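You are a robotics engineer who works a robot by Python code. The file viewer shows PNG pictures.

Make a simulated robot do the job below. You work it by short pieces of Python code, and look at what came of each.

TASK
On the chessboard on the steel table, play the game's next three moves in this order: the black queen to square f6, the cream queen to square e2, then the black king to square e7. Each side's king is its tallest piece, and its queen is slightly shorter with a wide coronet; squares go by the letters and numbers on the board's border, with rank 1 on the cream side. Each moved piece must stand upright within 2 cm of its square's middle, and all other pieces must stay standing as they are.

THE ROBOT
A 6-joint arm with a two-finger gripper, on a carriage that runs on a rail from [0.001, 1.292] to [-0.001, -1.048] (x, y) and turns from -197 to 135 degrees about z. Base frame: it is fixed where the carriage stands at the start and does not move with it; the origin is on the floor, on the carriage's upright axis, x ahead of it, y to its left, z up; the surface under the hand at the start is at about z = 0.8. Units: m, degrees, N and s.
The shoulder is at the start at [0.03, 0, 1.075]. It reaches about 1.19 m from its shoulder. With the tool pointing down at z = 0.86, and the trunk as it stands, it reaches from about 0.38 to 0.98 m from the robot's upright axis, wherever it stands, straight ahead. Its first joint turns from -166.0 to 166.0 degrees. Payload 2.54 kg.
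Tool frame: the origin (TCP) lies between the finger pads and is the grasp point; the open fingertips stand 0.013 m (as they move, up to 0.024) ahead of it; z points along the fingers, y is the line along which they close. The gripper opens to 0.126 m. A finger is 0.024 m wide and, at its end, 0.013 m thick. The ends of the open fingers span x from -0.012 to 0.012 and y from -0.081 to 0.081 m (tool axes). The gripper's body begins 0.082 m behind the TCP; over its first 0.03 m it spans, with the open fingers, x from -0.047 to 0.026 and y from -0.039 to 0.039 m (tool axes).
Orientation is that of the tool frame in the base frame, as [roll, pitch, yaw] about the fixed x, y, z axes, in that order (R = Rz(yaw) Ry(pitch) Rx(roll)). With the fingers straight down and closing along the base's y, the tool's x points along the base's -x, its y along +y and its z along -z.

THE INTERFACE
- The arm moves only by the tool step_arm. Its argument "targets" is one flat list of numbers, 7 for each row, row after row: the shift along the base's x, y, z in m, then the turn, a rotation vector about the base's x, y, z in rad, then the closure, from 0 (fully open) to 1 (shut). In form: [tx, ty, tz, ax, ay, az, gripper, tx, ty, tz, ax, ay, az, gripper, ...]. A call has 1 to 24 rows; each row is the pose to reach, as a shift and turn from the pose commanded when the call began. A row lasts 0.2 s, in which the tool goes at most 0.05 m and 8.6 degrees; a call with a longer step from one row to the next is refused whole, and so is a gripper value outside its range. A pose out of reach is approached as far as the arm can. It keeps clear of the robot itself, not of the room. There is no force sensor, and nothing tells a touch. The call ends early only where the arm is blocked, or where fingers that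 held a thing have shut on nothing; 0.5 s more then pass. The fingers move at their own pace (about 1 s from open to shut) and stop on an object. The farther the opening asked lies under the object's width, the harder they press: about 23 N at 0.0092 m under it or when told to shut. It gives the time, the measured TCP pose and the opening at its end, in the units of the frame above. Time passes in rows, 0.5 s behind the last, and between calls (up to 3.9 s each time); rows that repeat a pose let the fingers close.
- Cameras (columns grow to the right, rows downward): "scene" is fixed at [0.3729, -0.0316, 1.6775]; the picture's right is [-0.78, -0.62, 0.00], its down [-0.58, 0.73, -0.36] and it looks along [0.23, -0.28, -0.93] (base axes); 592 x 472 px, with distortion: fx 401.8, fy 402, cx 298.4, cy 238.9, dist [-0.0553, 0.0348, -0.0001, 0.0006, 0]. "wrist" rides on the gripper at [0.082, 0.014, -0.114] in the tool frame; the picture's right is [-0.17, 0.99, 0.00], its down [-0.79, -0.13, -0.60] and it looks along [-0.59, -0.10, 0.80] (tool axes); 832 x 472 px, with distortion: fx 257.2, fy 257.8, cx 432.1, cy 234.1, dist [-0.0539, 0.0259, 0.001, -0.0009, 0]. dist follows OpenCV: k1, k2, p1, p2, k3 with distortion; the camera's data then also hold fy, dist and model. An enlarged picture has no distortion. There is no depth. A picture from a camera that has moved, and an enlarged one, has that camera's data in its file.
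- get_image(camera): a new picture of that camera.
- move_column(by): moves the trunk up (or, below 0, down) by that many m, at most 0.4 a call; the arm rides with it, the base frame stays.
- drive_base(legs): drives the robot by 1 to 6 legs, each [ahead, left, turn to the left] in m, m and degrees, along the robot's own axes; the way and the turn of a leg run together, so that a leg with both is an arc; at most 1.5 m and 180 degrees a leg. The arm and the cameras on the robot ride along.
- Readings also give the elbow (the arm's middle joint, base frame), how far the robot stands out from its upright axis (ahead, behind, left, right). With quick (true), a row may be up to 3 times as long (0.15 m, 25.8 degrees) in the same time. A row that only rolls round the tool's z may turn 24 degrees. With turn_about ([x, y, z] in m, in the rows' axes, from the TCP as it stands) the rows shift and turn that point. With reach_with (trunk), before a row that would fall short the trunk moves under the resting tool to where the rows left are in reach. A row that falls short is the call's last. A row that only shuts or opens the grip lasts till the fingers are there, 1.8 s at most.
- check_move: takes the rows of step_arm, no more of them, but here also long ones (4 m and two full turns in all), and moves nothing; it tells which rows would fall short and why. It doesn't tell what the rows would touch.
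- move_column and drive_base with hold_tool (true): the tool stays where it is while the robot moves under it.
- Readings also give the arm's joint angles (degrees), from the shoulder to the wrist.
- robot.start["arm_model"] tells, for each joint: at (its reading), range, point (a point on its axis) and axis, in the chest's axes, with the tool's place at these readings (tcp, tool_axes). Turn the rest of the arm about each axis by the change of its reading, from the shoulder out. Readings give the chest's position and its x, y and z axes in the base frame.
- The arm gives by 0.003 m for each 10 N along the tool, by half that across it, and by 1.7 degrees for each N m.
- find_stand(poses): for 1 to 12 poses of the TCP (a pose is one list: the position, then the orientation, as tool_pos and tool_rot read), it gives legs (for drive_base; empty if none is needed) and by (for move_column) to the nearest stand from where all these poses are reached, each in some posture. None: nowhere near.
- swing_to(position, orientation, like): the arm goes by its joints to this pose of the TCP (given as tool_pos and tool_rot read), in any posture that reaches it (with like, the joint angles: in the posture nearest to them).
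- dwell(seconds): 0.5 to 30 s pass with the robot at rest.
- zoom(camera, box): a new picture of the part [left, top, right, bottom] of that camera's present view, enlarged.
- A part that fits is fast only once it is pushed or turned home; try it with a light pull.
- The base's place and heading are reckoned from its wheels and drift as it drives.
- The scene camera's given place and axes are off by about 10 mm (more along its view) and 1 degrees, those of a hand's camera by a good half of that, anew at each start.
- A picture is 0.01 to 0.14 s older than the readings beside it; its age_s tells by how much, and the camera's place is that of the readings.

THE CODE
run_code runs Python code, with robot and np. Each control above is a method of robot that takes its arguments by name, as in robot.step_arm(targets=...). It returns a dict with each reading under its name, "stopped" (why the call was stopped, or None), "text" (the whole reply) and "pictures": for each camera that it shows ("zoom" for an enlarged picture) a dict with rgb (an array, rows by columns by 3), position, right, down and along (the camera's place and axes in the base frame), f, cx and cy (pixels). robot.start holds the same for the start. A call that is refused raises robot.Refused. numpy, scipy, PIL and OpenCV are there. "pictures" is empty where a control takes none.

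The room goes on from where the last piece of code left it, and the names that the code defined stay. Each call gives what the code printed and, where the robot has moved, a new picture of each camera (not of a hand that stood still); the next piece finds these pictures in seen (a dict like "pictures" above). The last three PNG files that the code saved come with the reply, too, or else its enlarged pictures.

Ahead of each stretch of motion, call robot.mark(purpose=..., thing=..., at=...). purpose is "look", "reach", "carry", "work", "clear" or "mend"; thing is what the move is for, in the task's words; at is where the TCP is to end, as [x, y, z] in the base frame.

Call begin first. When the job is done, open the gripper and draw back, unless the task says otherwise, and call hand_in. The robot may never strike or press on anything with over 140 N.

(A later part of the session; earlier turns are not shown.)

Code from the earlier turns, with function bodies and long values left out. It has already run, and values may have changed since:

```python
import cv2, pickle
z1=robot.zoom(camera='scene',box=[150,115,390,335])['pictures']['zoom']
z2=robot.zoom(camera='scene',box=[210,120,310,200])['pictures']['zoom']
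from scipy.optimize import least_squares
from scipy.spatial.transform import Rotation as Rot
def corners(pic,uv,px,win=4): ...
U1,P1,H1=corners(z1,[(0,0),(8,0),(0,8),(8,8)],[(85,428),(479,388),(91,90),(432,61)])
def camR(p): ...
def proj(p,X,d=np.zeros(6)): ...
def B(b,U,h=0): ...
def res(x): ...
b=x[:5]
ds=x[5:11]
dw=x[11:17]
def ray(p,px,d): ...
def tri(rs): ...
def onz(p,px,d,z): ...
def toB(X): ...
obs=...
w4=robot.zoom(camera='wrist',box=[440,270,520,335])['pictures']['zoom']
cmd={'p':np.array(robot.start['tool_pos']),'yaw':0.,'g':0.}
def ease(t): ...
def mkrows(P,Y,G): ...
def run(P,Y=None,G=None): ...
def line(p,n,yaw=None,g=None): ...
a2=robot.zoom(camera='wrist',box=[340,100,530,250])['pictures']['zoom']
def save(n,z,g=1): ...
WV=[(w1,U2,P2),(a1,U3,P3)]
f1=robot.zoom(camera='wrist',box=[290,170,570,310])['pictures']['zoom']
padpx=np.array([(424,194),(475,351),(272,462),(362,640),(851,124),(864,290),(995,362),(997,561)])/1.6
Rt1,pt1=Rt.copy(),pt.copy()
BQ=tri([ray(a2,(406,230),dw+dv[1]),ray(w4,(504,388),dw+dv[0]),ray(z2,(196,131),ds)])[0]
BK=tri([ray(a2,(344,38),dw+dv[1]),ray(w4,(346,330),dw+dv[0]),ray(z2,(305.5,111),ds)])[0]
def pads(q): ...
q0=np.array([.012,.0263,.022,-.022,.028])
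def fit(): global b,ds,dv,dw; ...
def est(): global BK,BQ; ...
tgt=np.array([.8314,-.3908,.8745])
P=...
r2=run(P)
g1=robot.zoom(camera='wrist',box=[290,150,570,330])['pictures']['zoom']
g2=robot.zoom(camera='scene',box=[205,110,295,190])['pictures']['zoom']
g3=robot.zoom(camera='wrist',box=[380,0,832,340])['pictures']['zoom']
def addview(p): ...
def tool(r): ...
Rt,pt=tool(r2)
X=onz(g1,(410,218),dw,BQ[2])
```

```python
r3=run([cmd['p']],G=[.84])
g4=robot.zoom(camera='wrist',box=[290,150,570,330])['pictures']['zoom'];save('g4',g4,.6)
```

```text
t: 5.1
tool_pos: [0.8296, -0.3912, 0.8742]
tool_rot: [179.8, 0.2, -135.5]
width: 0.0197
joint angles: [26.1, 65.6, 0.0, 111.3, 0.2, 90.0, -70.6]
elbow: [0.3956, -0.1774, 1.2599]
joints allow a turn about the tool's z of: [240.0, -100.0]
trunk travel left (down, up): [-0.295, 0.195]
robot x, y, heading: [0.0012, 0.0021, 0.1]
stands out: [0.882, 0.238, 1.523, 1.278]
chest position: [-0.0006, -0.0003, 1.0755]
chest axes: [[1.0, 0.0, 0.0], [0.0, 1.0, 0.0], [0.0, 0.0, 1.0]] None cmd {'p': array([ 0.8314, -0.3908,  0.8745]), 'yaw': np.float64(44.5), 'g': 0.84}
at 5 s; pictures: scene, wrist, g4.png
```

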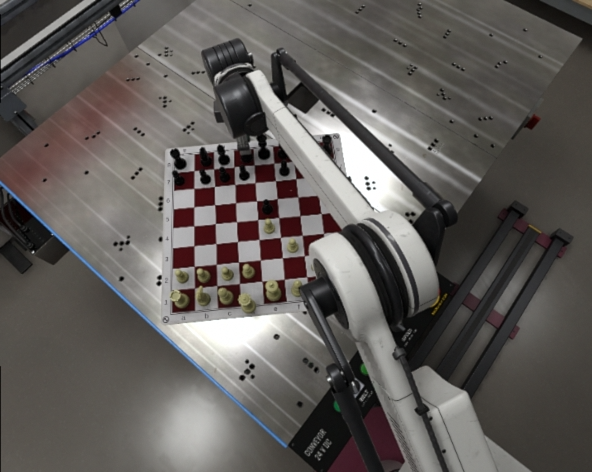

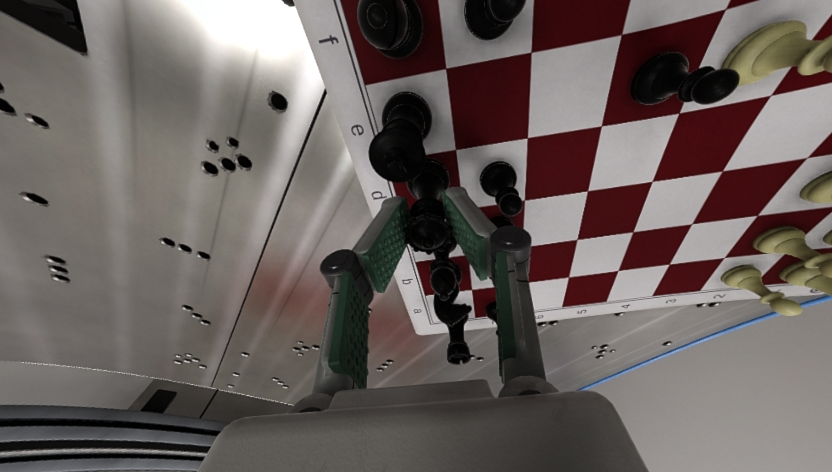

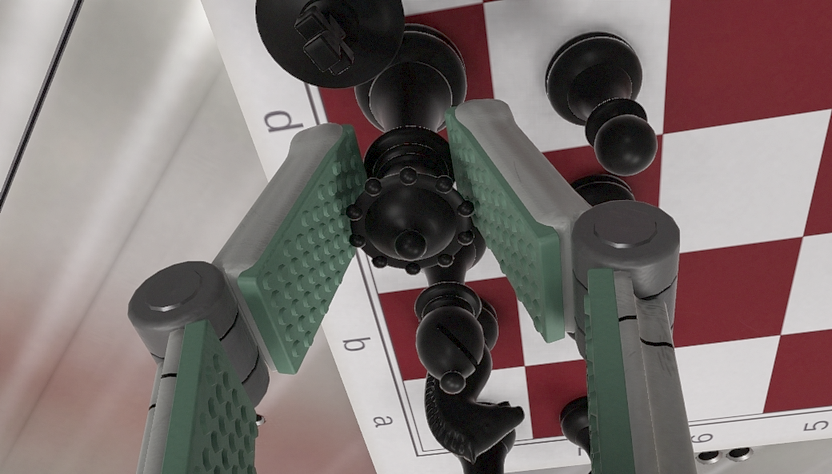

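```python
r3=run([cmd['p']],G=[1.0])
g4=robot.zoom(camera='wrist',box=[290,150,570,330])['pictures']['zoom'];save('g4',g4,.6)
```

```text
t: 5.7
tool_pos: [0.8296, -0.3912, 0.8742]
tool_rot: [179.8, 0.2, -135.5]
width: 0.0188
joint angles: [26.1, 65.6, 0.0, 111.3, 0.2, 90.0, -70.6]
elbow: [0.3956, -0.1774, 1.2599]
joints allow a turn about the tool's z of: [240.0, -100.0]
trunk travel left (down, up): [-0.295, 0.195]
robot x, y, heading: [0.0012, 0.0021, 0.1]
stands out: [0.882, 0.238, 1.523, 1.278]
chest position: [-0.0006, -0.0003, 1.0755]
chest axes: [[1.0, 0.0, 0.0], [0.0, 1.0, 0.0], [0.0, 0.0, 1.0]] None cmd {'p': array([ 0.8314, -0.3908,  0.8745]), 'yaw': np.float64(44.5), 'g': 1.0}
at 6 s; pictures: scene, wrist, g4.png
```

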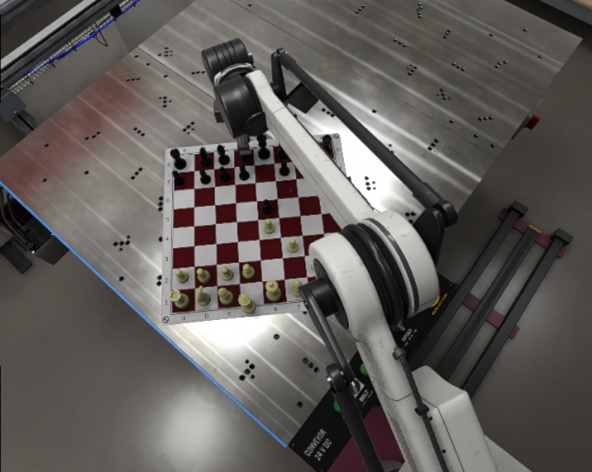

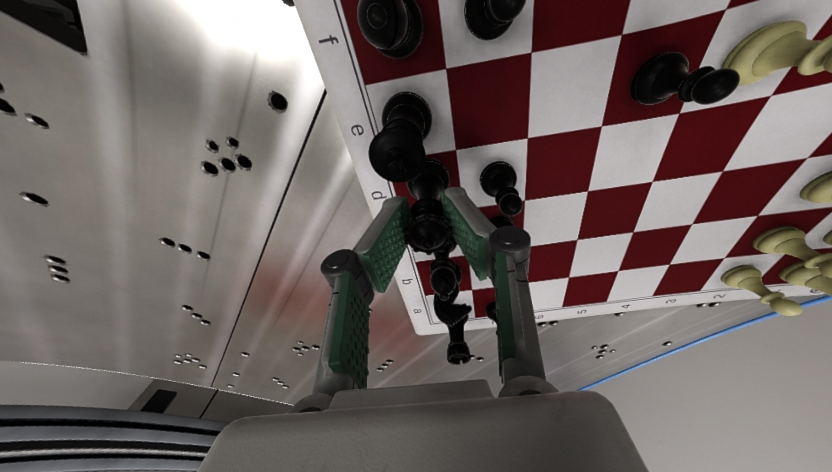

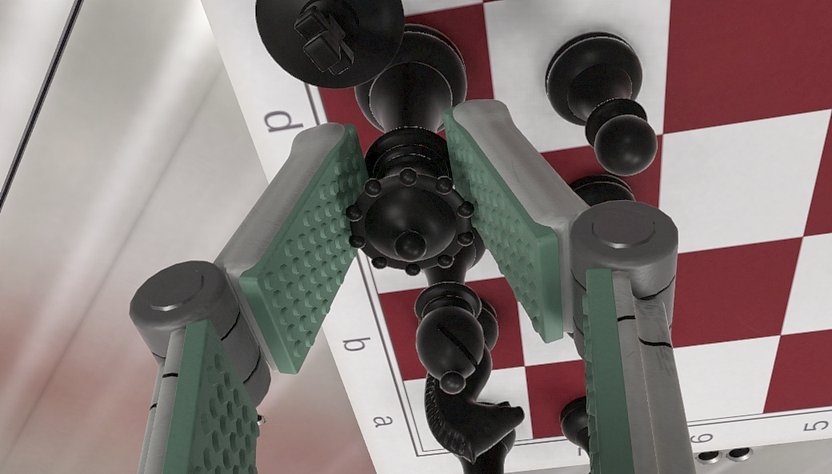

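```python
def arc(p,ztop,nu=5,nx=7,nd=5,ov=2):
    p=np.array(p,float);p0=cmd['p'];N=nu+nx+nd-2*ov;P=[]
    e=lambda t:ease(np.clip(t,0,1))
    for i in range(1,N+1):
        s=e((i-(nu-ov))/nx)
        z=p0[2]+(ztop-p0[2])*e(i/nu)+(p[2]-ztop)*e((i-(N-nd))/nd)
        P.append(np.r_[p0[:2]+(p[:2]-p0[:2])*s,z])
    return P
robot.mark(purpose='carry',thing='black queen',at=[.695,-.386,.874])
r4=run(arc([.6957,-.386,.884],.975))
g5=robot.zoom(camera='wrist',box=[290,150,570,330])['pictures']['zoom'];save('g5',g5,.6)
g6=robot.zoom(camera='scene',box=[245,135,335,215])['pictures']['zoom'];save('g6',g6,.6)
```

```text
t: 8.8
tool_pos: [0.6954, -0.387, 0.883]
tool_rot: [179.8, 0.2, -135.5]
width: 0.0186
joint angles: [30.2, 49.3, 0.0, 126.9, 0.2, 90.0, -74.7]
elbow: [0.3222, -0.1697, 1.3678]
joints allow a turn about the tool's z of: [240.0, -90.0]
trunk travel left (down, up): [-0.295, 0.195]
robot x, y, heading: [0.0012, 0.0021, 0.1]
stands out: [0.747, 0.238, 1.523, 1.278]
chest position: [-0.0006, -0.0003, 1.0755]
chest axes: [[1.0, 0.0, 0.0], [0.0, 1.0, 0.0], [0.0, 0.0, 1.0]] None cmd {'p': array([ 0.6957, -0.386 ,  0.884 ]), 'yaw': np.float64(44.5), 'g': 1.0}
at 9 s; pictures: scene, wrist, g5.png, g6.png
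```

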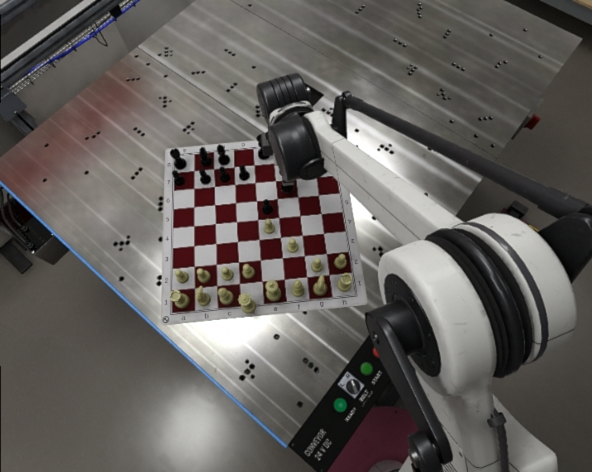

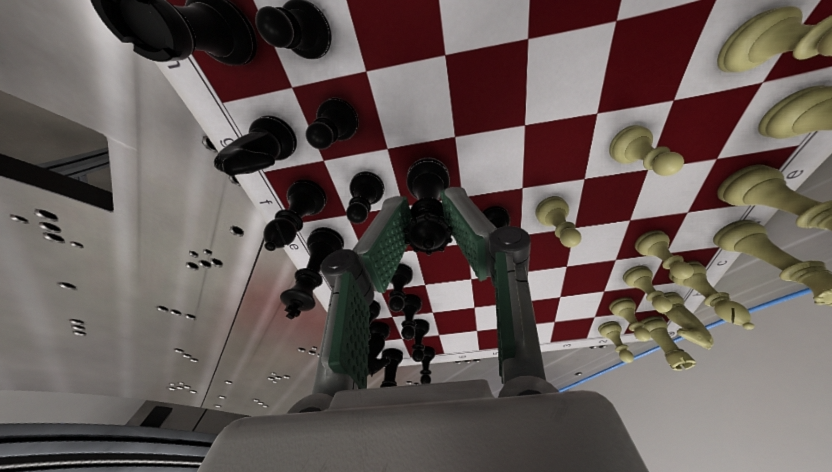

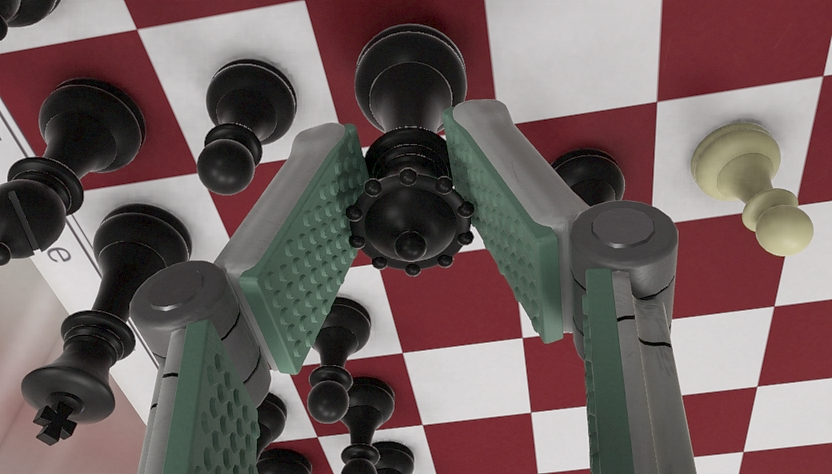

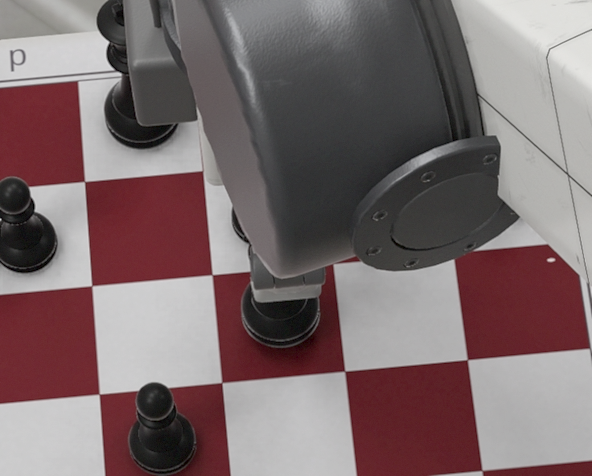

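```python
s,w=obs['cq'];CQ,e=tri([ray(*s,ds),ray(*w,dw+dv[0])]);print(CQ,e,toB(CQ))
p=cmd['p'].copy()
r5=run([p-[0,0,.006],p-[0,0,.0095]])
if r5['stopped'] is None and r5['tool_pos'][2]<.8752:
    p=cmd['p'].copy()
    robot.mark(purpose='clear',thing='black queen',at=[p[0],p[1],.945])
    r6=run([p,p+[0,0,.008],p+[0,0,.028],p+[0,0,.055],p+[0,0,.07]],G=[.66]*5)
    g7=robot.zoom(camera='wrist',box=[320,70,560,250])['pictures']['zoom'];save('g7',g7,.6)
    robot.mark(purpose='reach',thing='cream queen',at=[CQ[0],CQ[1],.874])
    r7=run(*line([CQ[0],CQ[1],.94],10,g=.6))
    h1=robot.zoom(camera='wrist',box=[340,100,530,250])['pictures']['zoom'];save('h1',h1)
    h2=robot.zoom(camera='wrist',box=[60,0,560,340])['pictures']['zoom'];save('h2',h2)
```

```text
[ 0.5782 -0.1111  0.8836] [np.float64(0.0003), np.float64(0.0003)] [ 3.3477 -0.0584  0.0773]
t: 9.6
tool_pos: [0.6949, -0.388, 0.875]
tool_rot: [179.8, 0.2, -135.5]
width: 0.0186
joint angles: [30.2, 50.0, 0.0, 127.7, 0.2, 90.0, -74.7]
elbow: [0.3246, -0.1737, 1.3626]
joints allow a turn about the tool's z of: [240.0, -90.0]
trunk travel left (down, up): [-0.295, 0.195]
robot x, y, heading: [0.0012, 0.0021, 0.1]
stands out: [0.747, 0.238, 1.523, 1.278]
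chest position: [-0.0006, -0.0003, 1.0755]
chest axes: [[1.0, 0.0, 0.0], [0.0, 1.0, 0.0], [0.0, 0.0, 1.0]] None cmd {'p': array([ 0.6957, -0.386 ,  0.8745]), 'yaw': np.float64(44.5), 'g': 1.0}
t: 11.6
tool_pos: [0.6959, -0.3871, 0.9428]
tool_rot: [179.8, 0.1, -135.5]
width: 0.0419
joint angles: [30.2, 45.0, 0.0, 120.9, 0.2, 90.0, -74.7]
elbow: [0.3023, -0.1579, 1.39]
joints allow a turn about the tool's z of: [240.0, -90.0]
trunk travel left (down, up): [-0.295, 0.195]
robot x, y, heading: [0.0012, 0.0021, 0.1]
stands out: [0.748, 0.238, 1.523, 1.278]
chest position: [-0.0006, -0.0003, 1.0755]
chest axes: [[1.0, 0.0, 0.0], [0.0, 1.0, 0.0], [0.0, 0.0, 1.0]] None cmd {'p': array([ 0.6957, -0.386 ,  0.9445]), 'yaw': np.float64(44.5), 'g': 0.66}
t: 14.1
tool_pos: [0.578, -0.1106, 0.9397]
tool_rot: [-179.9, 0.2, -135.6]
width: 0.0476
joint angles: [11.5, 24.3, 0.0, 138.2, 0.2, 89.9, -56.0]
elbow: [0.2117, -0.0364, 1.4803]
joints allow a turn about the tool's z of: [220.0, -110.0]
trunk travel left (down, up): [-0.295, 0.195]
robot x, y, heading: [0.0012, 0.0021, 0.1]
stands out: [0.624, 0.238, 1.523, 1.278]
chest position: [-0.0006, -0.0003, 1.0755]
chest axes: [[1.0, 0.0, 0.0], [0.0, 1.0, 0.0], [0.0, 0.0, 1.0]] None cmd {'p': array([ 0.5782, -0.1111,  0.94  ]), 'yaw': np.float64(44.5), 'g': np.float64(0.6)}
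at 14 s; pictures: scene, wrist, g7.png, h1.png, h2.png
```

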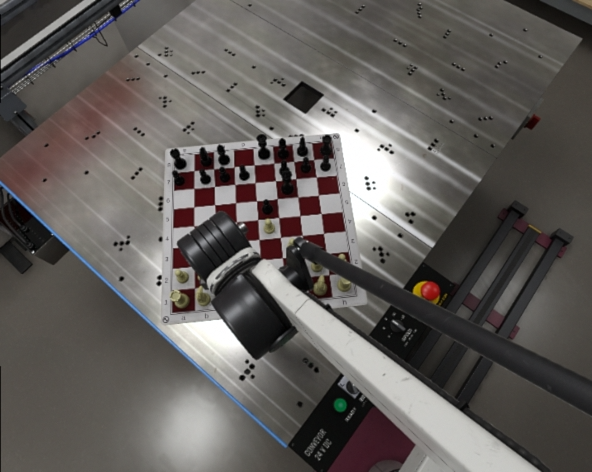

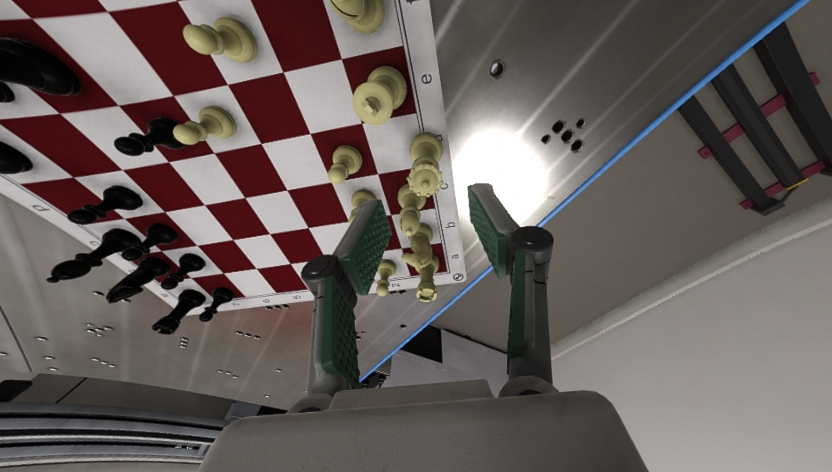

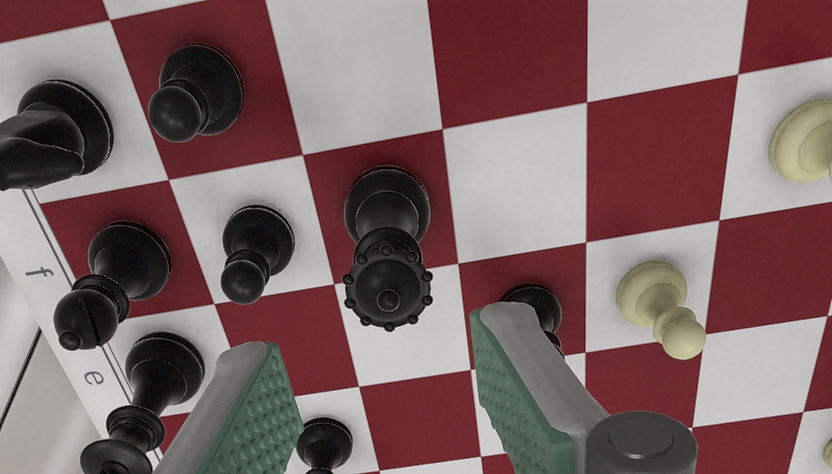

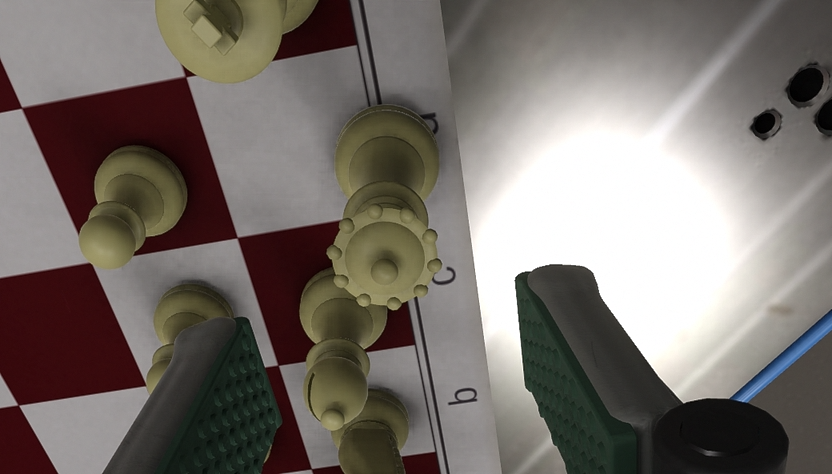

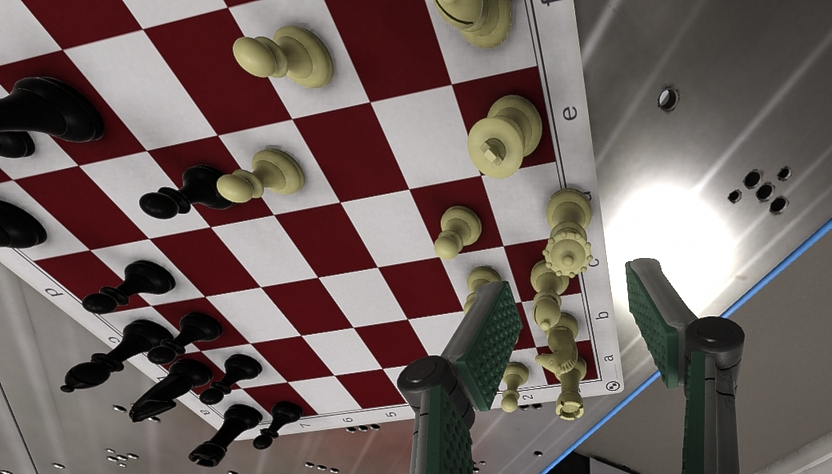

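```python
X,e=tri([ray(*obs['cq'][0],ds),ray(*obs['cq'][1],dw+dv[0]),ray(h1,(385,270),dw)]);print(X,e,toB(X))
CQ=onz(h1,(385,257),dw,X[2]-.008);print(CQ,toB(CQ))
assert np.linalg.norm(CQ[:2]-cmd['p'][:2])<.006
tgt=np.r_[CQ[:2]+[.0008,.0003],.8735]
robot.mark(purpose='reach',thing='cream queen',at=[float(v) for v in tgt])
def down(tgt): return [np.r_[cmd['p'][:2]+(tgt[:2]-cmd['p'][:2])*a,cmd['p'][2]+(tgt[2]-cmd['p'][2])*c] for a,c in((.5,.12),(.9,.38),(1,.68),(1,.9),(1,1))]
r8=run(down(tgt))
h3=robot.zoom(camera='wrist',box=[290,150,570,330])['pictures']['zoom'];save('h3',h3)
Rt,pt=tool(r8);print((CQ-pt)@Rt)
if np.abs((CQ-pt)@Rt)[:2].max()<.003 and r8['stopped'] is None:
    r9=run([cmd['p']],G=[1.0])
    h4=robot.zoom(camera='wrist',box=[290,150,570,330])['pictures']['zoom'];save('h4',h4)
```

```text
[ 0.5787 -0.1118  0.8839] [np.float64(0.0012), np.float64(0.0004), np.float64(0.0016)] [ 3.3505 -0.0418  0.0776]
[ 0.5805 -0.1124  0.8759] [ 3.3336 -0.0077  0.0696]
t: 15.8
tool_pos: [0.5819, -0.1126, 0.8729]
tool_rot: [-179.9, 0.0, -135.5]
width: 0.0567
joint angles: [11.5, 31.9, 0.0, 146.7, 0.0, 90.0, -56.0]
elbow: [0.2643, -0.046, 1.4579]
joints allow a turn about the tool's z of: [220.0, -110.0]
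trunk travel left (down, up): [-0.295, 0.195]
robot x, y, heading: [0.0012, 0.0021, 0.1]
stands out: [0.629, 0.238, 1.523, 1.278]
chest position: [-0.0007, -0.0002, 1.0755]
chest axes: [[1.0, 0.0, 0.0001], [0.0, 1.0, 0.0], [-0.0001, 0.0, 1.0]] None cmd {'p': array([ 0.5813, -0.1121,  0.8735]), 'yaw': np.float64(44.5), 'g': np.float64(0.6)}
[ 0.0009  0.0011 -0.003 ]
t: 21.3
tool_pos: [0.5801, -0.1132, 0.8733]
tool_rot: [179.9, 0.2, -135.3]
width: 0.0375
joint angles: [11.7, 31.9, 0.0, 146.8, 0.2, 90.0, -56.2]
elbow: [0.2623, -0.0475, 1.4552]
joints allow a turn about the tool's z of: [220.0, -110.0]
trunk travel left (down, up): [-0.295, 0.195]
robot x, y, heading: [0.0012, 0.0021, 0.1]
stands out: [0.626, 0.238, 1.523, 1.278]
chest position: [-0.0008, -0.0002, 1.0755]
chest axes: [[1.0, 0.0, 0.0002], [0.0, 1.0, -0.0001], [-0.0002, 0.0001, 1.0]] None cmd {'p': array([ 0.5813, -0.1121,  0.8735]), 'yaw': np.float64(44.5), 'g': 1.0}
at 21 s; pictures: scene, wrist, h3.png, h4.png
```

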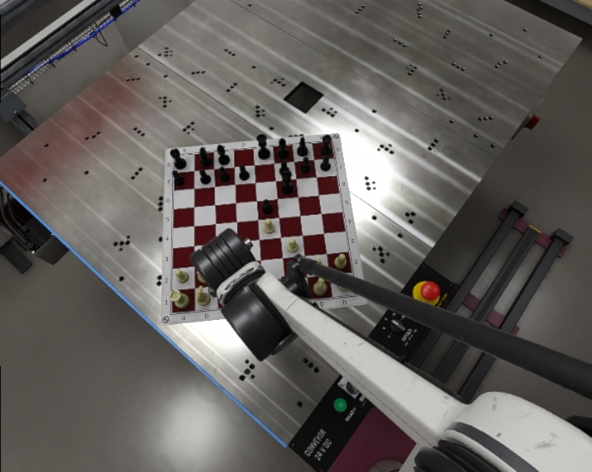

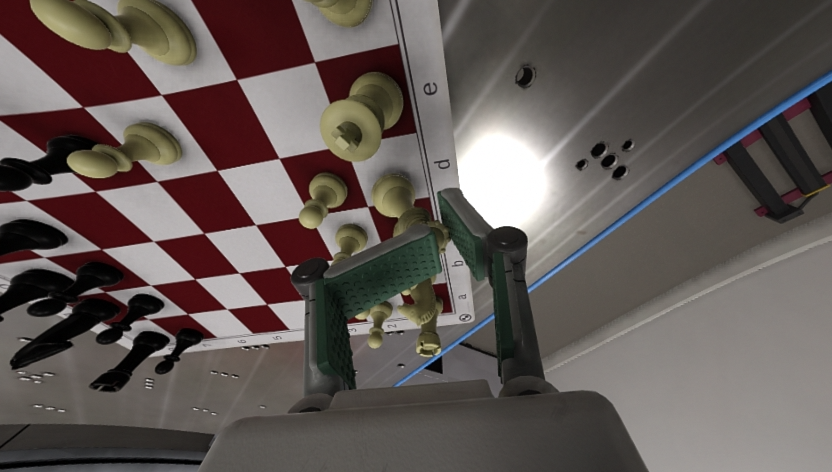

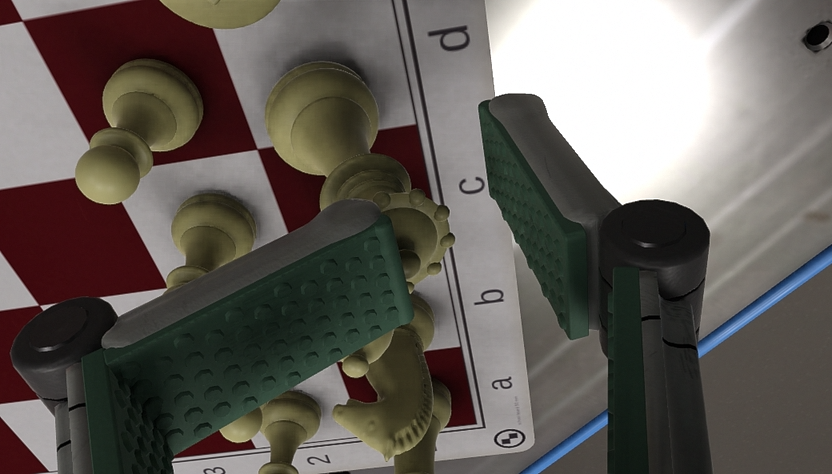

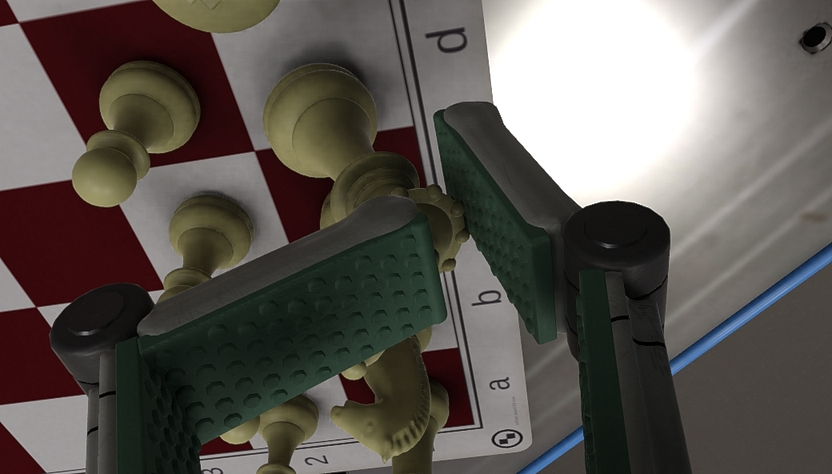

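```python
m1=robot.zoom(camera='wrist',box=[350,160,490,270])['pictures']['zoom'];save('m1',m1,.65)
m2=robot.zoom(camera='wrist',box=[270,150,570,420])['pictures']['zoom'];save('m2',m2,.65)
print({a:c for a,c in m1.items() if a!='rgb'})
for nm,p,bs,co in(('h3',h3,(322,119),(395,238)),('h4',h4,(320,121),(412,233)),('h1',h1,(387,157),(385,257))):
    X0=onz(p,bs,dw,b[2]+(.010 if nm!='h1' else .005));X1=onz(p,co,dw,b[2]+.071);print(nm,X0,toB(X0),X1,toB(X1),np.degrees(np.arctan2(np.linalg.norm((X1-X0)[:2]),X1[2]-X0[2])))
```

```text
{'position': array([ 0.5122, -0.1611,  0.988 ]), 'right': array([-0.5736,  0.8191,  0.0013]), 'down': array([0.6555, 0.458 , 0.6005]), 'along': array([ 0.4913,  0.3453, -0.7996]), 'f': 1101.5, 'cx': 468.1, 'cy': 319.6, 'age_s': 0.101}
h3 [ 0.6022 -0.1272  0.8163] [3.2322 0.5065 0.01  ] [ 0.5855 -0.112   0.8773] [3.2571 0.0565 0.071 ] 20.344127205690796
h4 [ 0.6045 -0.1267  0.8163] [3.1927 0.5318 0.01  ] [ 0.5838 -0.1091  0.8773] [ 3.2404 -0.0084  0.071 ] 24.044580506500978
h1 [ 0.5789 -0.1132  0.8113] [ 3.3674 -0.0188  0.005 ] [ 0.5799 -0.1128  0.8773] [ 3.3464 -0.0103  0.071 ] 0.9884019338316463
at 21 s; pictures: m1.png, m2.png
```

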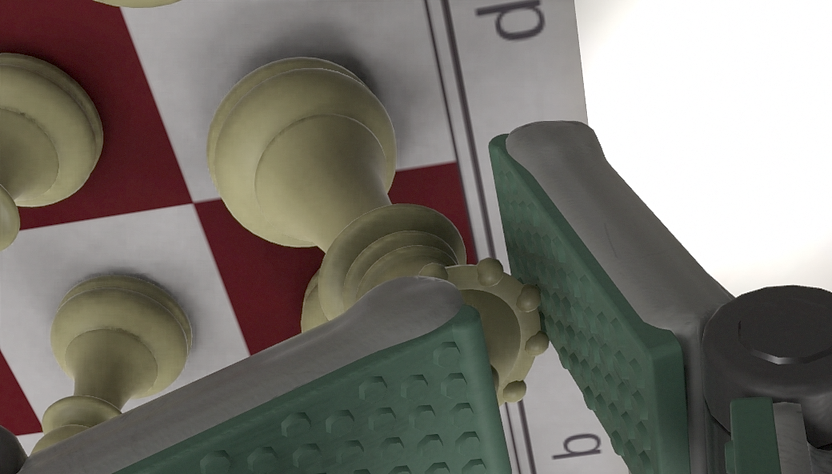

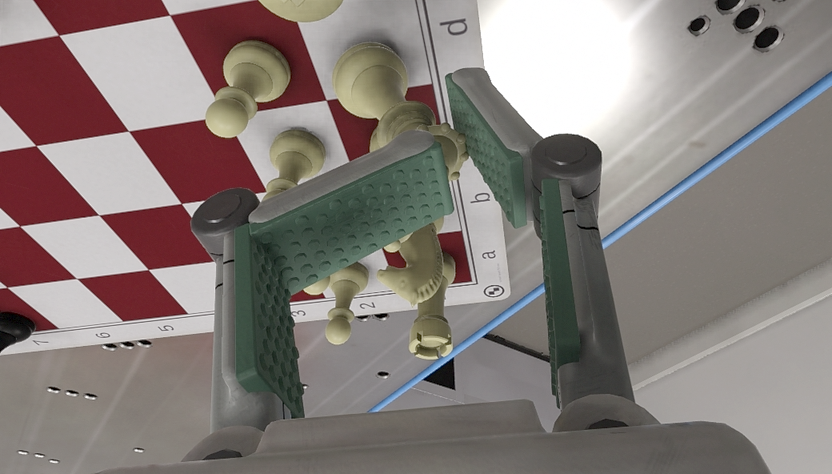

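```python
pm=cmd['p'].copy(); dv_=np.array([.0207,-.0176,0]);dv_/=np.linalg.norm(dv_)
robot.mark(purpose='mend',thing='cream queen',at=[float(v) for v in pm+dv_*.007])
r10=run([pm+dv_*s for s in(.001,.002,.004,.006,.007)],G=[.85,.76,.70,.65,.60])
def look(n,p=None):
    z=robot.zoom(camera='wrist',box=[290,150,570,330])['pictures']['zoom'];save(n,z,.7);return z
h5=look('h5')
```

```text
t: 32.0
tool_pos: [0.5866, -0.1157, 0.8752]
tool_rot: [180.0, 0.3, -135.3]
width: 0.0569
joint angles: [12.0, 32.3, 0.0, 146.3, 0.3, 89.9, -56.6]
elbow: [0.2646, -0.0523, 1.452]
joints allow a turn about the tool's z of: [220.0, -110.0]
trunk travel left (down, up): [-0.295, 0.195]
robot x, y, heading: [0.0012, 0.0021, 0.1]
stands out: [0.634, 0.238, 1.523, 1.278]
chest position: [-0.0008, -0.0003, 1.0755]
chest axes: [[1.0, 0.0, 0.0002], [0.0, 1.0, 0.0], [-0.0002, 0.0, 1.0]] None cmd {'p': array([ 0.5866, -0.1167,  0.8735]), 'yaw': np.float64(44.5), 'g': 0.6}
at 32 s; pictures: scene, wrist, h5.png
```

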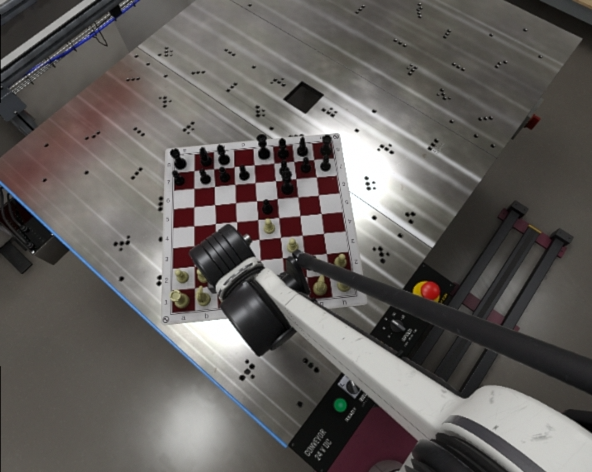

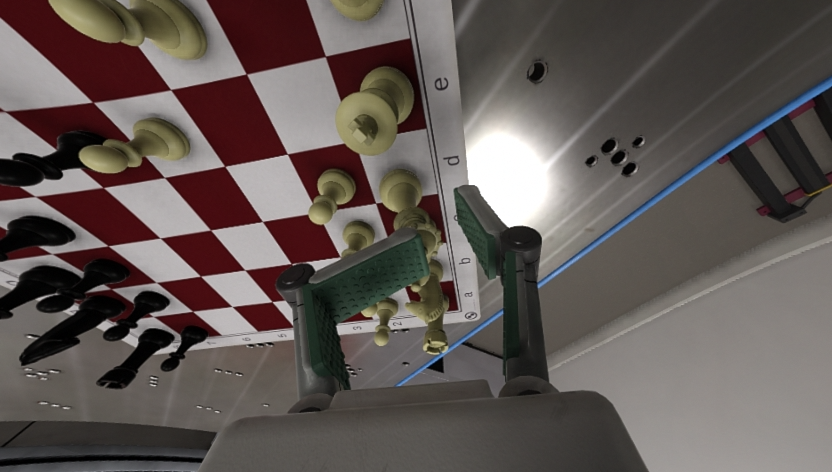

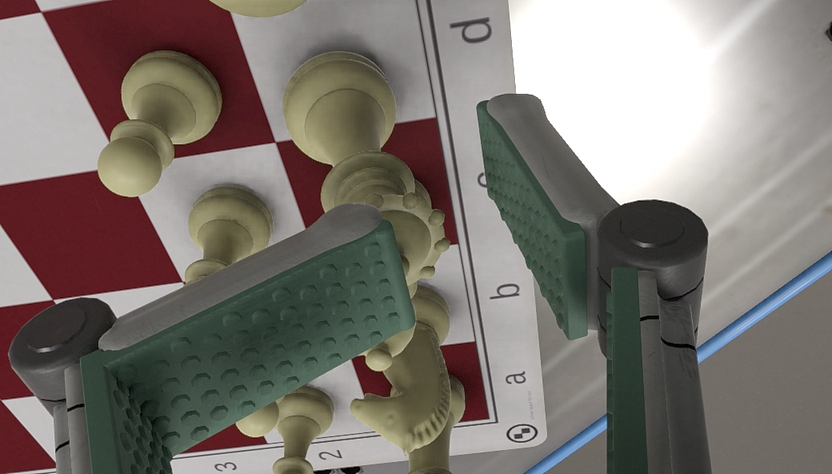

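```python
p=cmd['p'].copy()
robot.mark(purpose='mend',thing='cream queen',at=[p[0],p[1],p[2]+.02])
r11=run([p+[0,0,z] for z in(.004,.009,.014,.018,.021)])
h6=look('h6')
```

```text
t: 33.5
tool_pos: [0.5867, -0.1166, 0.8944]
tool_rot: [-180.0, 0.0, -135.3]
width: 0.0533
joint angles: [11.8, 30.0, 0.0, 143.6, -0.1, 89.9, -56.4]
elbow: [0.2494, -0.0448, 1.4625]
joints allow a turn about the tool's z of: [220.0, -110.0]
trunk travel left (down, up): [-0.295, 0.195]
robot x, y, heading: [0.0012, 0.0021, 0.1]
stands out: [0.632, 0.238, 1.523, 1.278]
chest position: [-0.0008, -0.0003, 1.0755]
chest axes: [[1.0, 0.0, 0.0002], [0.0, 1.0, 0.0], [-0.0002, 0.0, 1.0]] None cmd {'p': array([ 0.5866, -0.1167,  0.8945]), 'yaw': np.float64(44.5), 'g': 0.6}
at 34 s; pictures: scene, wrist, h6.png
```

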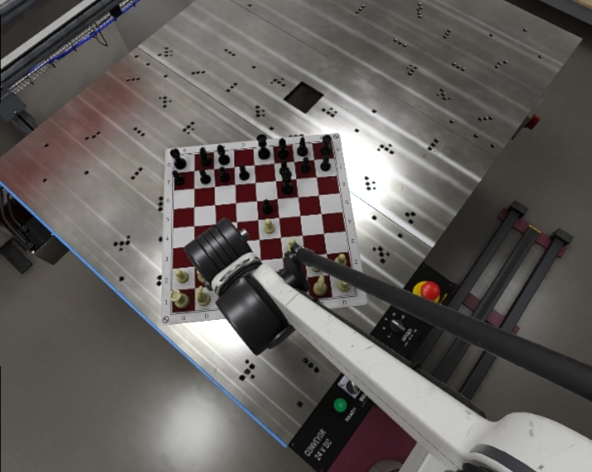

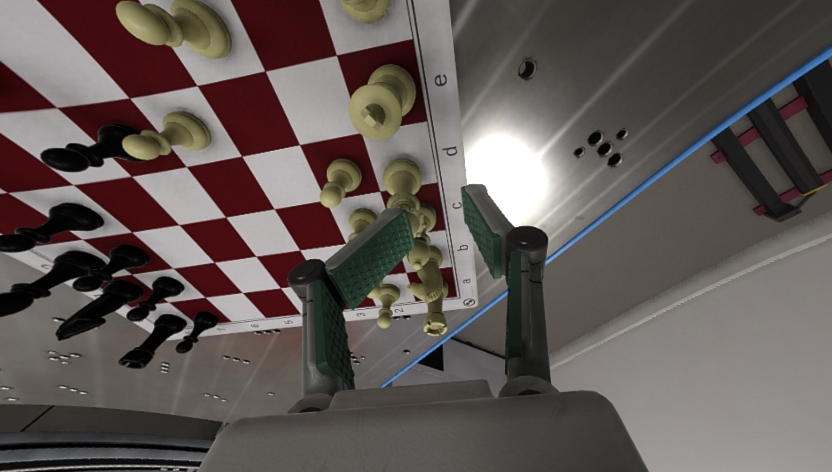

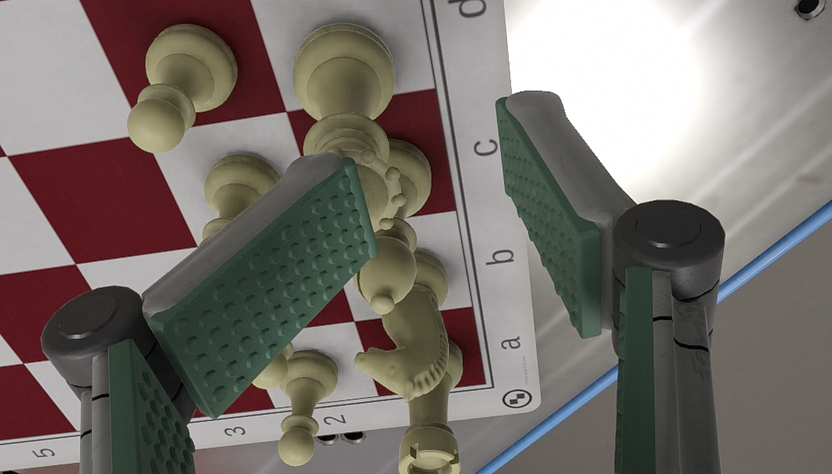

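```python
p=cmd['p'].copy()
P=[p+[0,0,z]-dv_*s for z,s in((.003,0),(.006,.0015),(.0085,.004),(.011,.007),(.0135,.009),(.018,.010),(.028,.010))]
robot.mark(purpose='mend',thing='cream queen',at=[float(v) for v in P[-1]])
r12=run(P)
h7=robot.zoom(camera='wrist',box=[310,110,520,270])['pictures']['zoom'];save('h7',h7,.8)
```

```text
t: 35.5
tool_pos: [0.579, -0.1107, 0.9208]
tool_rot: [179.9, -0.1, -135.5]
width: 0.0491
joint angles: [11.4, 26.3, 0.0, 140.5, 0.0, 90.1, -56.0]
elbow: [0.2239, -0.0391, 1.477]
joints allow a turn about the tool's z of: [220.0, -110.0]
trunk travel left (down, up): [-0.295, 0.195]
robot x, y, heading: [0.0012, 0.0021, 0.1]
stands out: [0.625, 0.237, 1.523, 1.278]
chest position: [-0.0006, -0.0003, 1.0755]
chest axes: [[1.0, 0.0, 0.0], [0.0, 1.0, 0.0], [0.0, 0.0, 1.0]] None cmd {'p': array([ 0.579 , -0.1102,  0.9225]), 'yaw': np.float64(44.5), 'g': 0.6}
at 36 s; pictures: scene, wrist, h7.png
```

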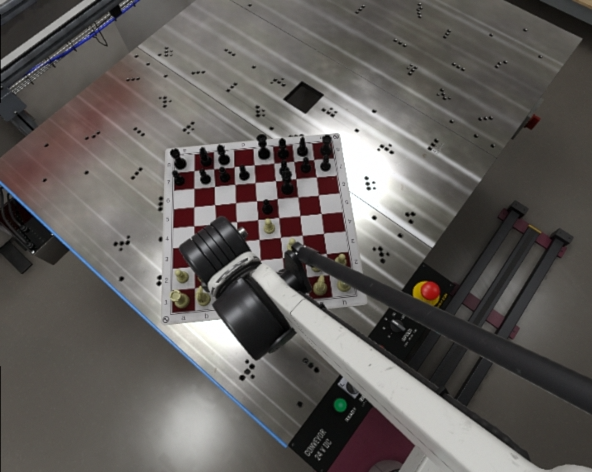

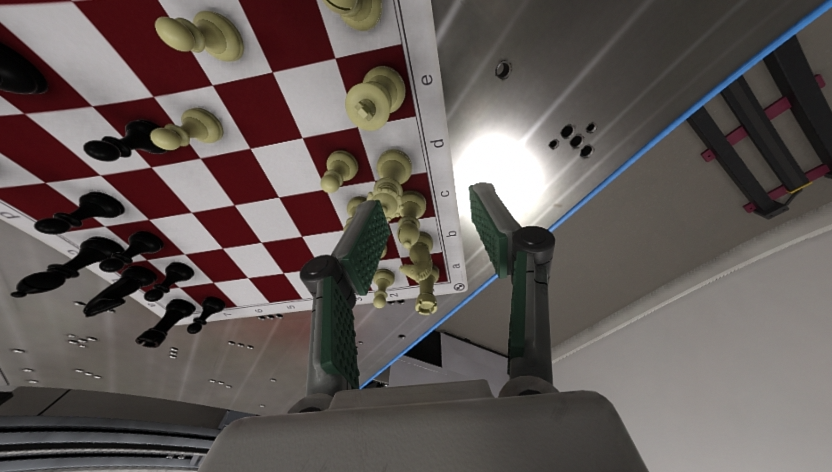

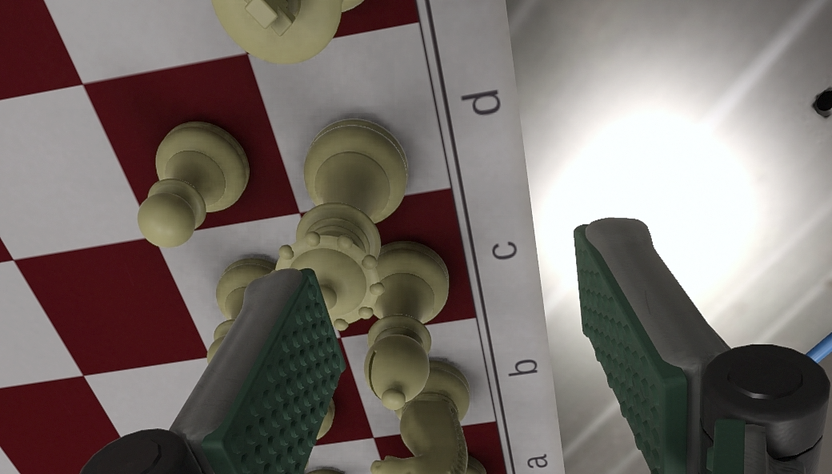

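```python
X0=onz(h7,(356,170),dw,b[2]+.005);CQ=onz(h7,(328,284),dw,b[2]+.0705);print(X0,toB(X0),CQ,toB(CQ))
robot.mark(purpose='mend',thing='cream queen',at=[CQ[0],CQ[1],.918])
r13=run(*line([CQ[0]+.0005,CQ[1],.918],3,g=.66))
h8=look('h8')
```

```text
[ 0.6032 -0.1298  0.8113] [3.2539 0.556  0.005 ] [ 0.6047 -0.1288  0.8768] [3.2187 0.5637 0.0705]
t: 36.6
tool_pos: [0.6043, -0.1294, 0.9169]
tool_rot: [179.9, -0.1, -135.5]
width: 0.0412
joint angles: [12.7, 29.4, 0.0, 139.1, 0.0, 90.1, -57.3]
elbow: [0.2445, -0.047, 1.4642]
joints allow a turn about the tool's z of: [230.0, -110.0]
trunk travel left (down, up): [-0.295, 0.195]
robot x, y, heading: [0.0012, 0.0021, 0.1]
stands out: [0.651, 0.238, 1.523, 1.278]
chest position: [-0.0006, -0.0003, 1.0755]
chest axes: [[1.0, 0.0, 0.0], [0.0, 1.0, 0.0], [0.0, 0.0, 1.0]] None cmd {'p': array([ 0.6052, -0.1288,  0.918 ]), 'yaw': np.float64(44.5), 'g': np.float64(0.66)}
at 37 s; pictures: scene, wrist, h8.png
```

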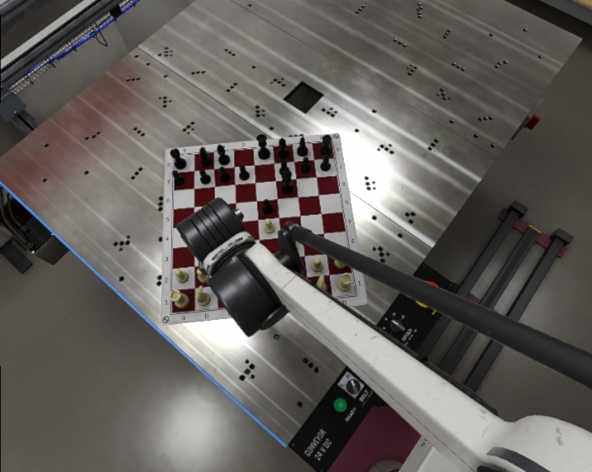

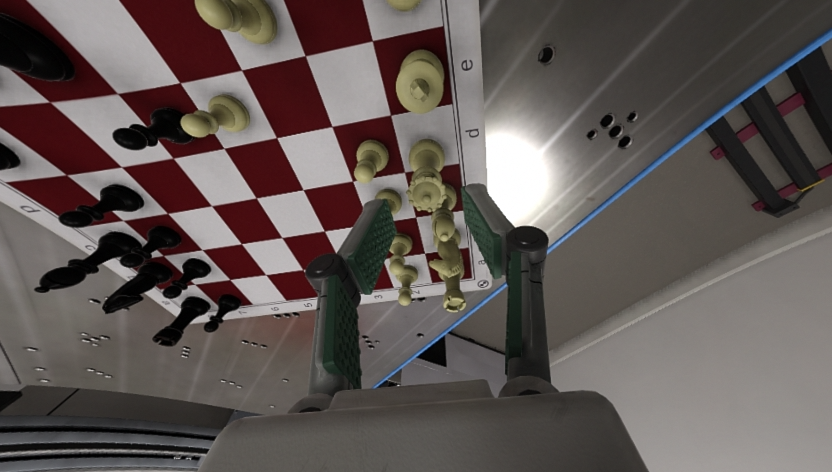

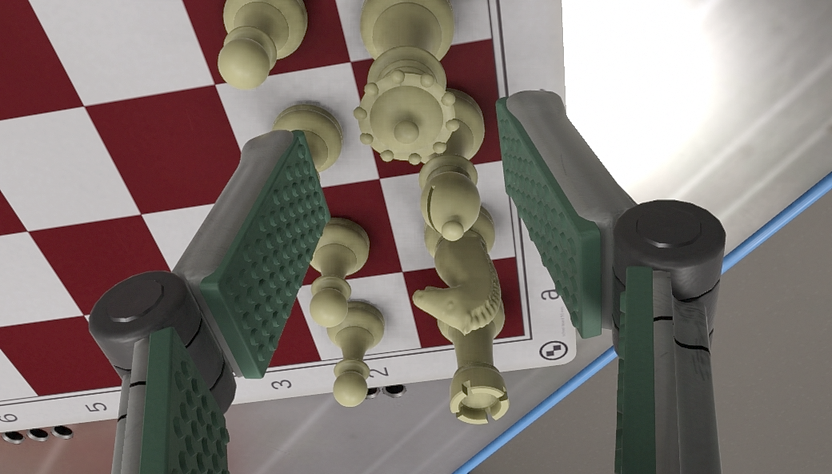

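```python
CQ=onz(h8,(406,117),dw,b[2]+.0705);Rt,pt=tool(r13);print(CQ,(CQ-pt)@Rt)
def same(z0):
    z=robot.zoom(camera='wrist',box=[290,150,570,330])['pictures']['zoom']
    d=np.abs(cv2.GaussianBlur(z['rgb'].astype(np.float32),(0,0),2)-cv2.GaussianBlur(z0['rgb'].astype(np.float32),(0,0),2)).max(2)
    print('changed px',(d>25).sum());return (d>25).sum()<200
if same(h8):
    robot.mark(purpose='reach',thing='cream queen',at=[CQ[0],CQ[1],.874])
    r14=run(*line([CQ[0],CQ[1],.8748],4))
h9=look('h9')
```

```text
[ 0.604  -0.1302  0.8768] [ 0.0007 -0.0005  0.0401]
changed px 0
t: 38.0
tool_pos: [0.6035, -0.1305, 0.8751]
tool_rot: [-180.0, 0.0, -135.5]
width: 0.0412
joint angles: [12.8, 33.9, 0.0, 144.6, 0.0, 90.0, -57.4]
elbow: [0.2726, -0.0547, 1.4492]
joints allow a turn about the tool's z of: [230.0, -110.0]
trunk travel left (down, up): [-0.295, 0.195]
robot x, y, heading: [0.0012, 0.0021, 0.1]
stands out: [0.649, 0.238, 1.523, 1.278]
chest position: [-0.0007, -0.0003, 1.0755]
chest axes: [[1.0, 0.0, 0.0001], [0.0, 1.0, 0.0], [-0.0001, 0.0, 1.0]] None cmd {'p': array([ 0.604 , -0.1302,  0.8748]), 'yaw': np.float64(44.5), 'g': np.float64(0.66)}
at 38 s; pictures: scene, wrist, h9.png
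```

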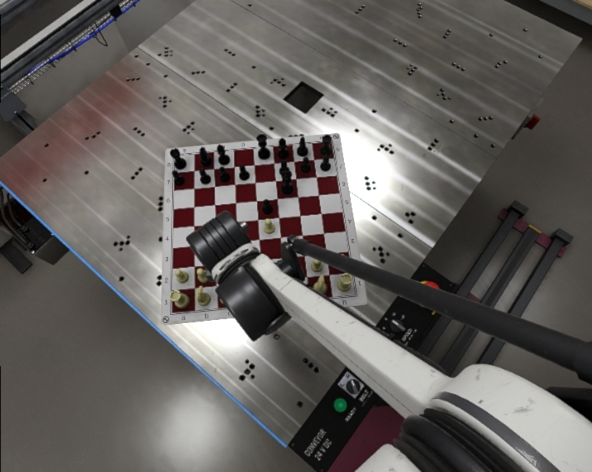

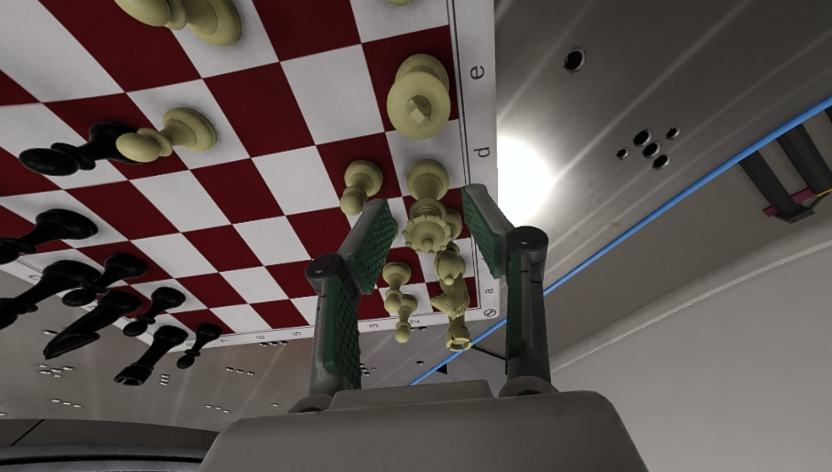

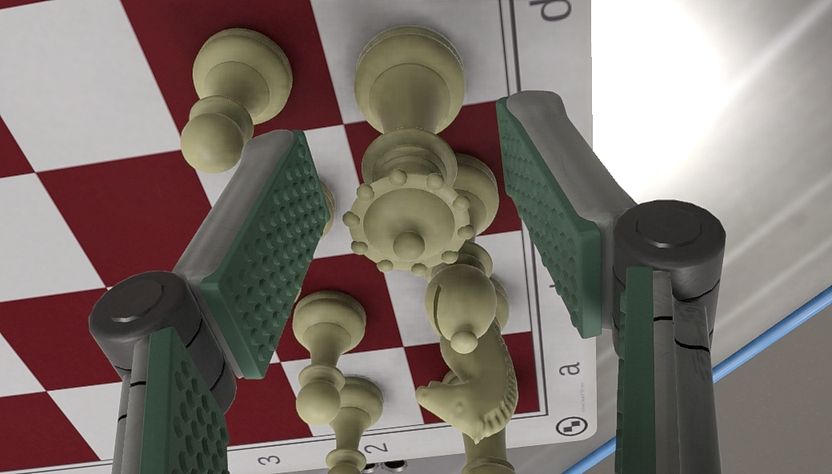

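```python
if same(h9):
    r15=run([cmd['p']],G=[1.0]); h10=look('h10')
    if .016<r15['width']<.022:
        robot.mark(purpose='carry',thing='cream queen',at=[.592,-.2083,.875])
        r16=run(arc([.5922,-.2083,.884],.972,nx=5)); h11=look('h11')
```

```text
changed px 0
t: 38.7
tool_pos: [0.6035, -0.1306, 0.8749]
tool_rot: [-180.0, -0.1, -135.5]
width: 0.0187
joint angles: [12.8, 33.9, 0.0, 144.6, 0.0, 90.1, -57.4]
elbow: [0.2726, -0.0547, 1.4492]
joints allow a turn about the tool's z of: [230.0, -110.0]
trunk travel left (down, up): [-0.295, 0.195]
robot x, y, heading: [0.0012, 0.0021, 0.1]
stands out: [0.649, 0.238, 1.523, 1.278]
chest position: [-0.0006, -0.0003, 1.0755]
chest axes: [[1.0, 0.0, 0.0], [0.0, 1.0, 0.0], [0.0, 0.0, 1.0]] None cmd {'p': array([ 0.604 , -0.1302,  0.8748]), 'yaw': np.float64(44.5), 'g': 1.0}
t: 41.4
tool_pos: [0.5919, -0.209, 0.8833]
tool_rot: [-180.0, -0.1, -135.5]
width: 0.0187
joint angles: [20.3, 33.8, 0.0, 142.5, 0.0, 90.1, -65.0]
elbow: [0.2652, -0.086, 1.4458]
joints allow a turn about the tool's z of: [230.0, -100.0]
trunk travel left (down, up): [-0.295, 0.195]
robot x, y, heading: [0.0012, 0.0021, 0.1]
stands out: [0.642, 0.238, 1.523, 1.278]
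chest position: [-0.0005, -0.0003, 1.0755]
chest axes: [[1.0, 0.0, -0.0001], [0.0, 1.0, 0.0], [0.0001, 0.0, 1.0]] None cmd {'p': array([ 0.5922, -0.2083,  0.884 ]), 'yaw': np.float64(44.5), 'g': 1.0}
at 41 s; pictures: scene, wrist, h10.png, h11.png
```

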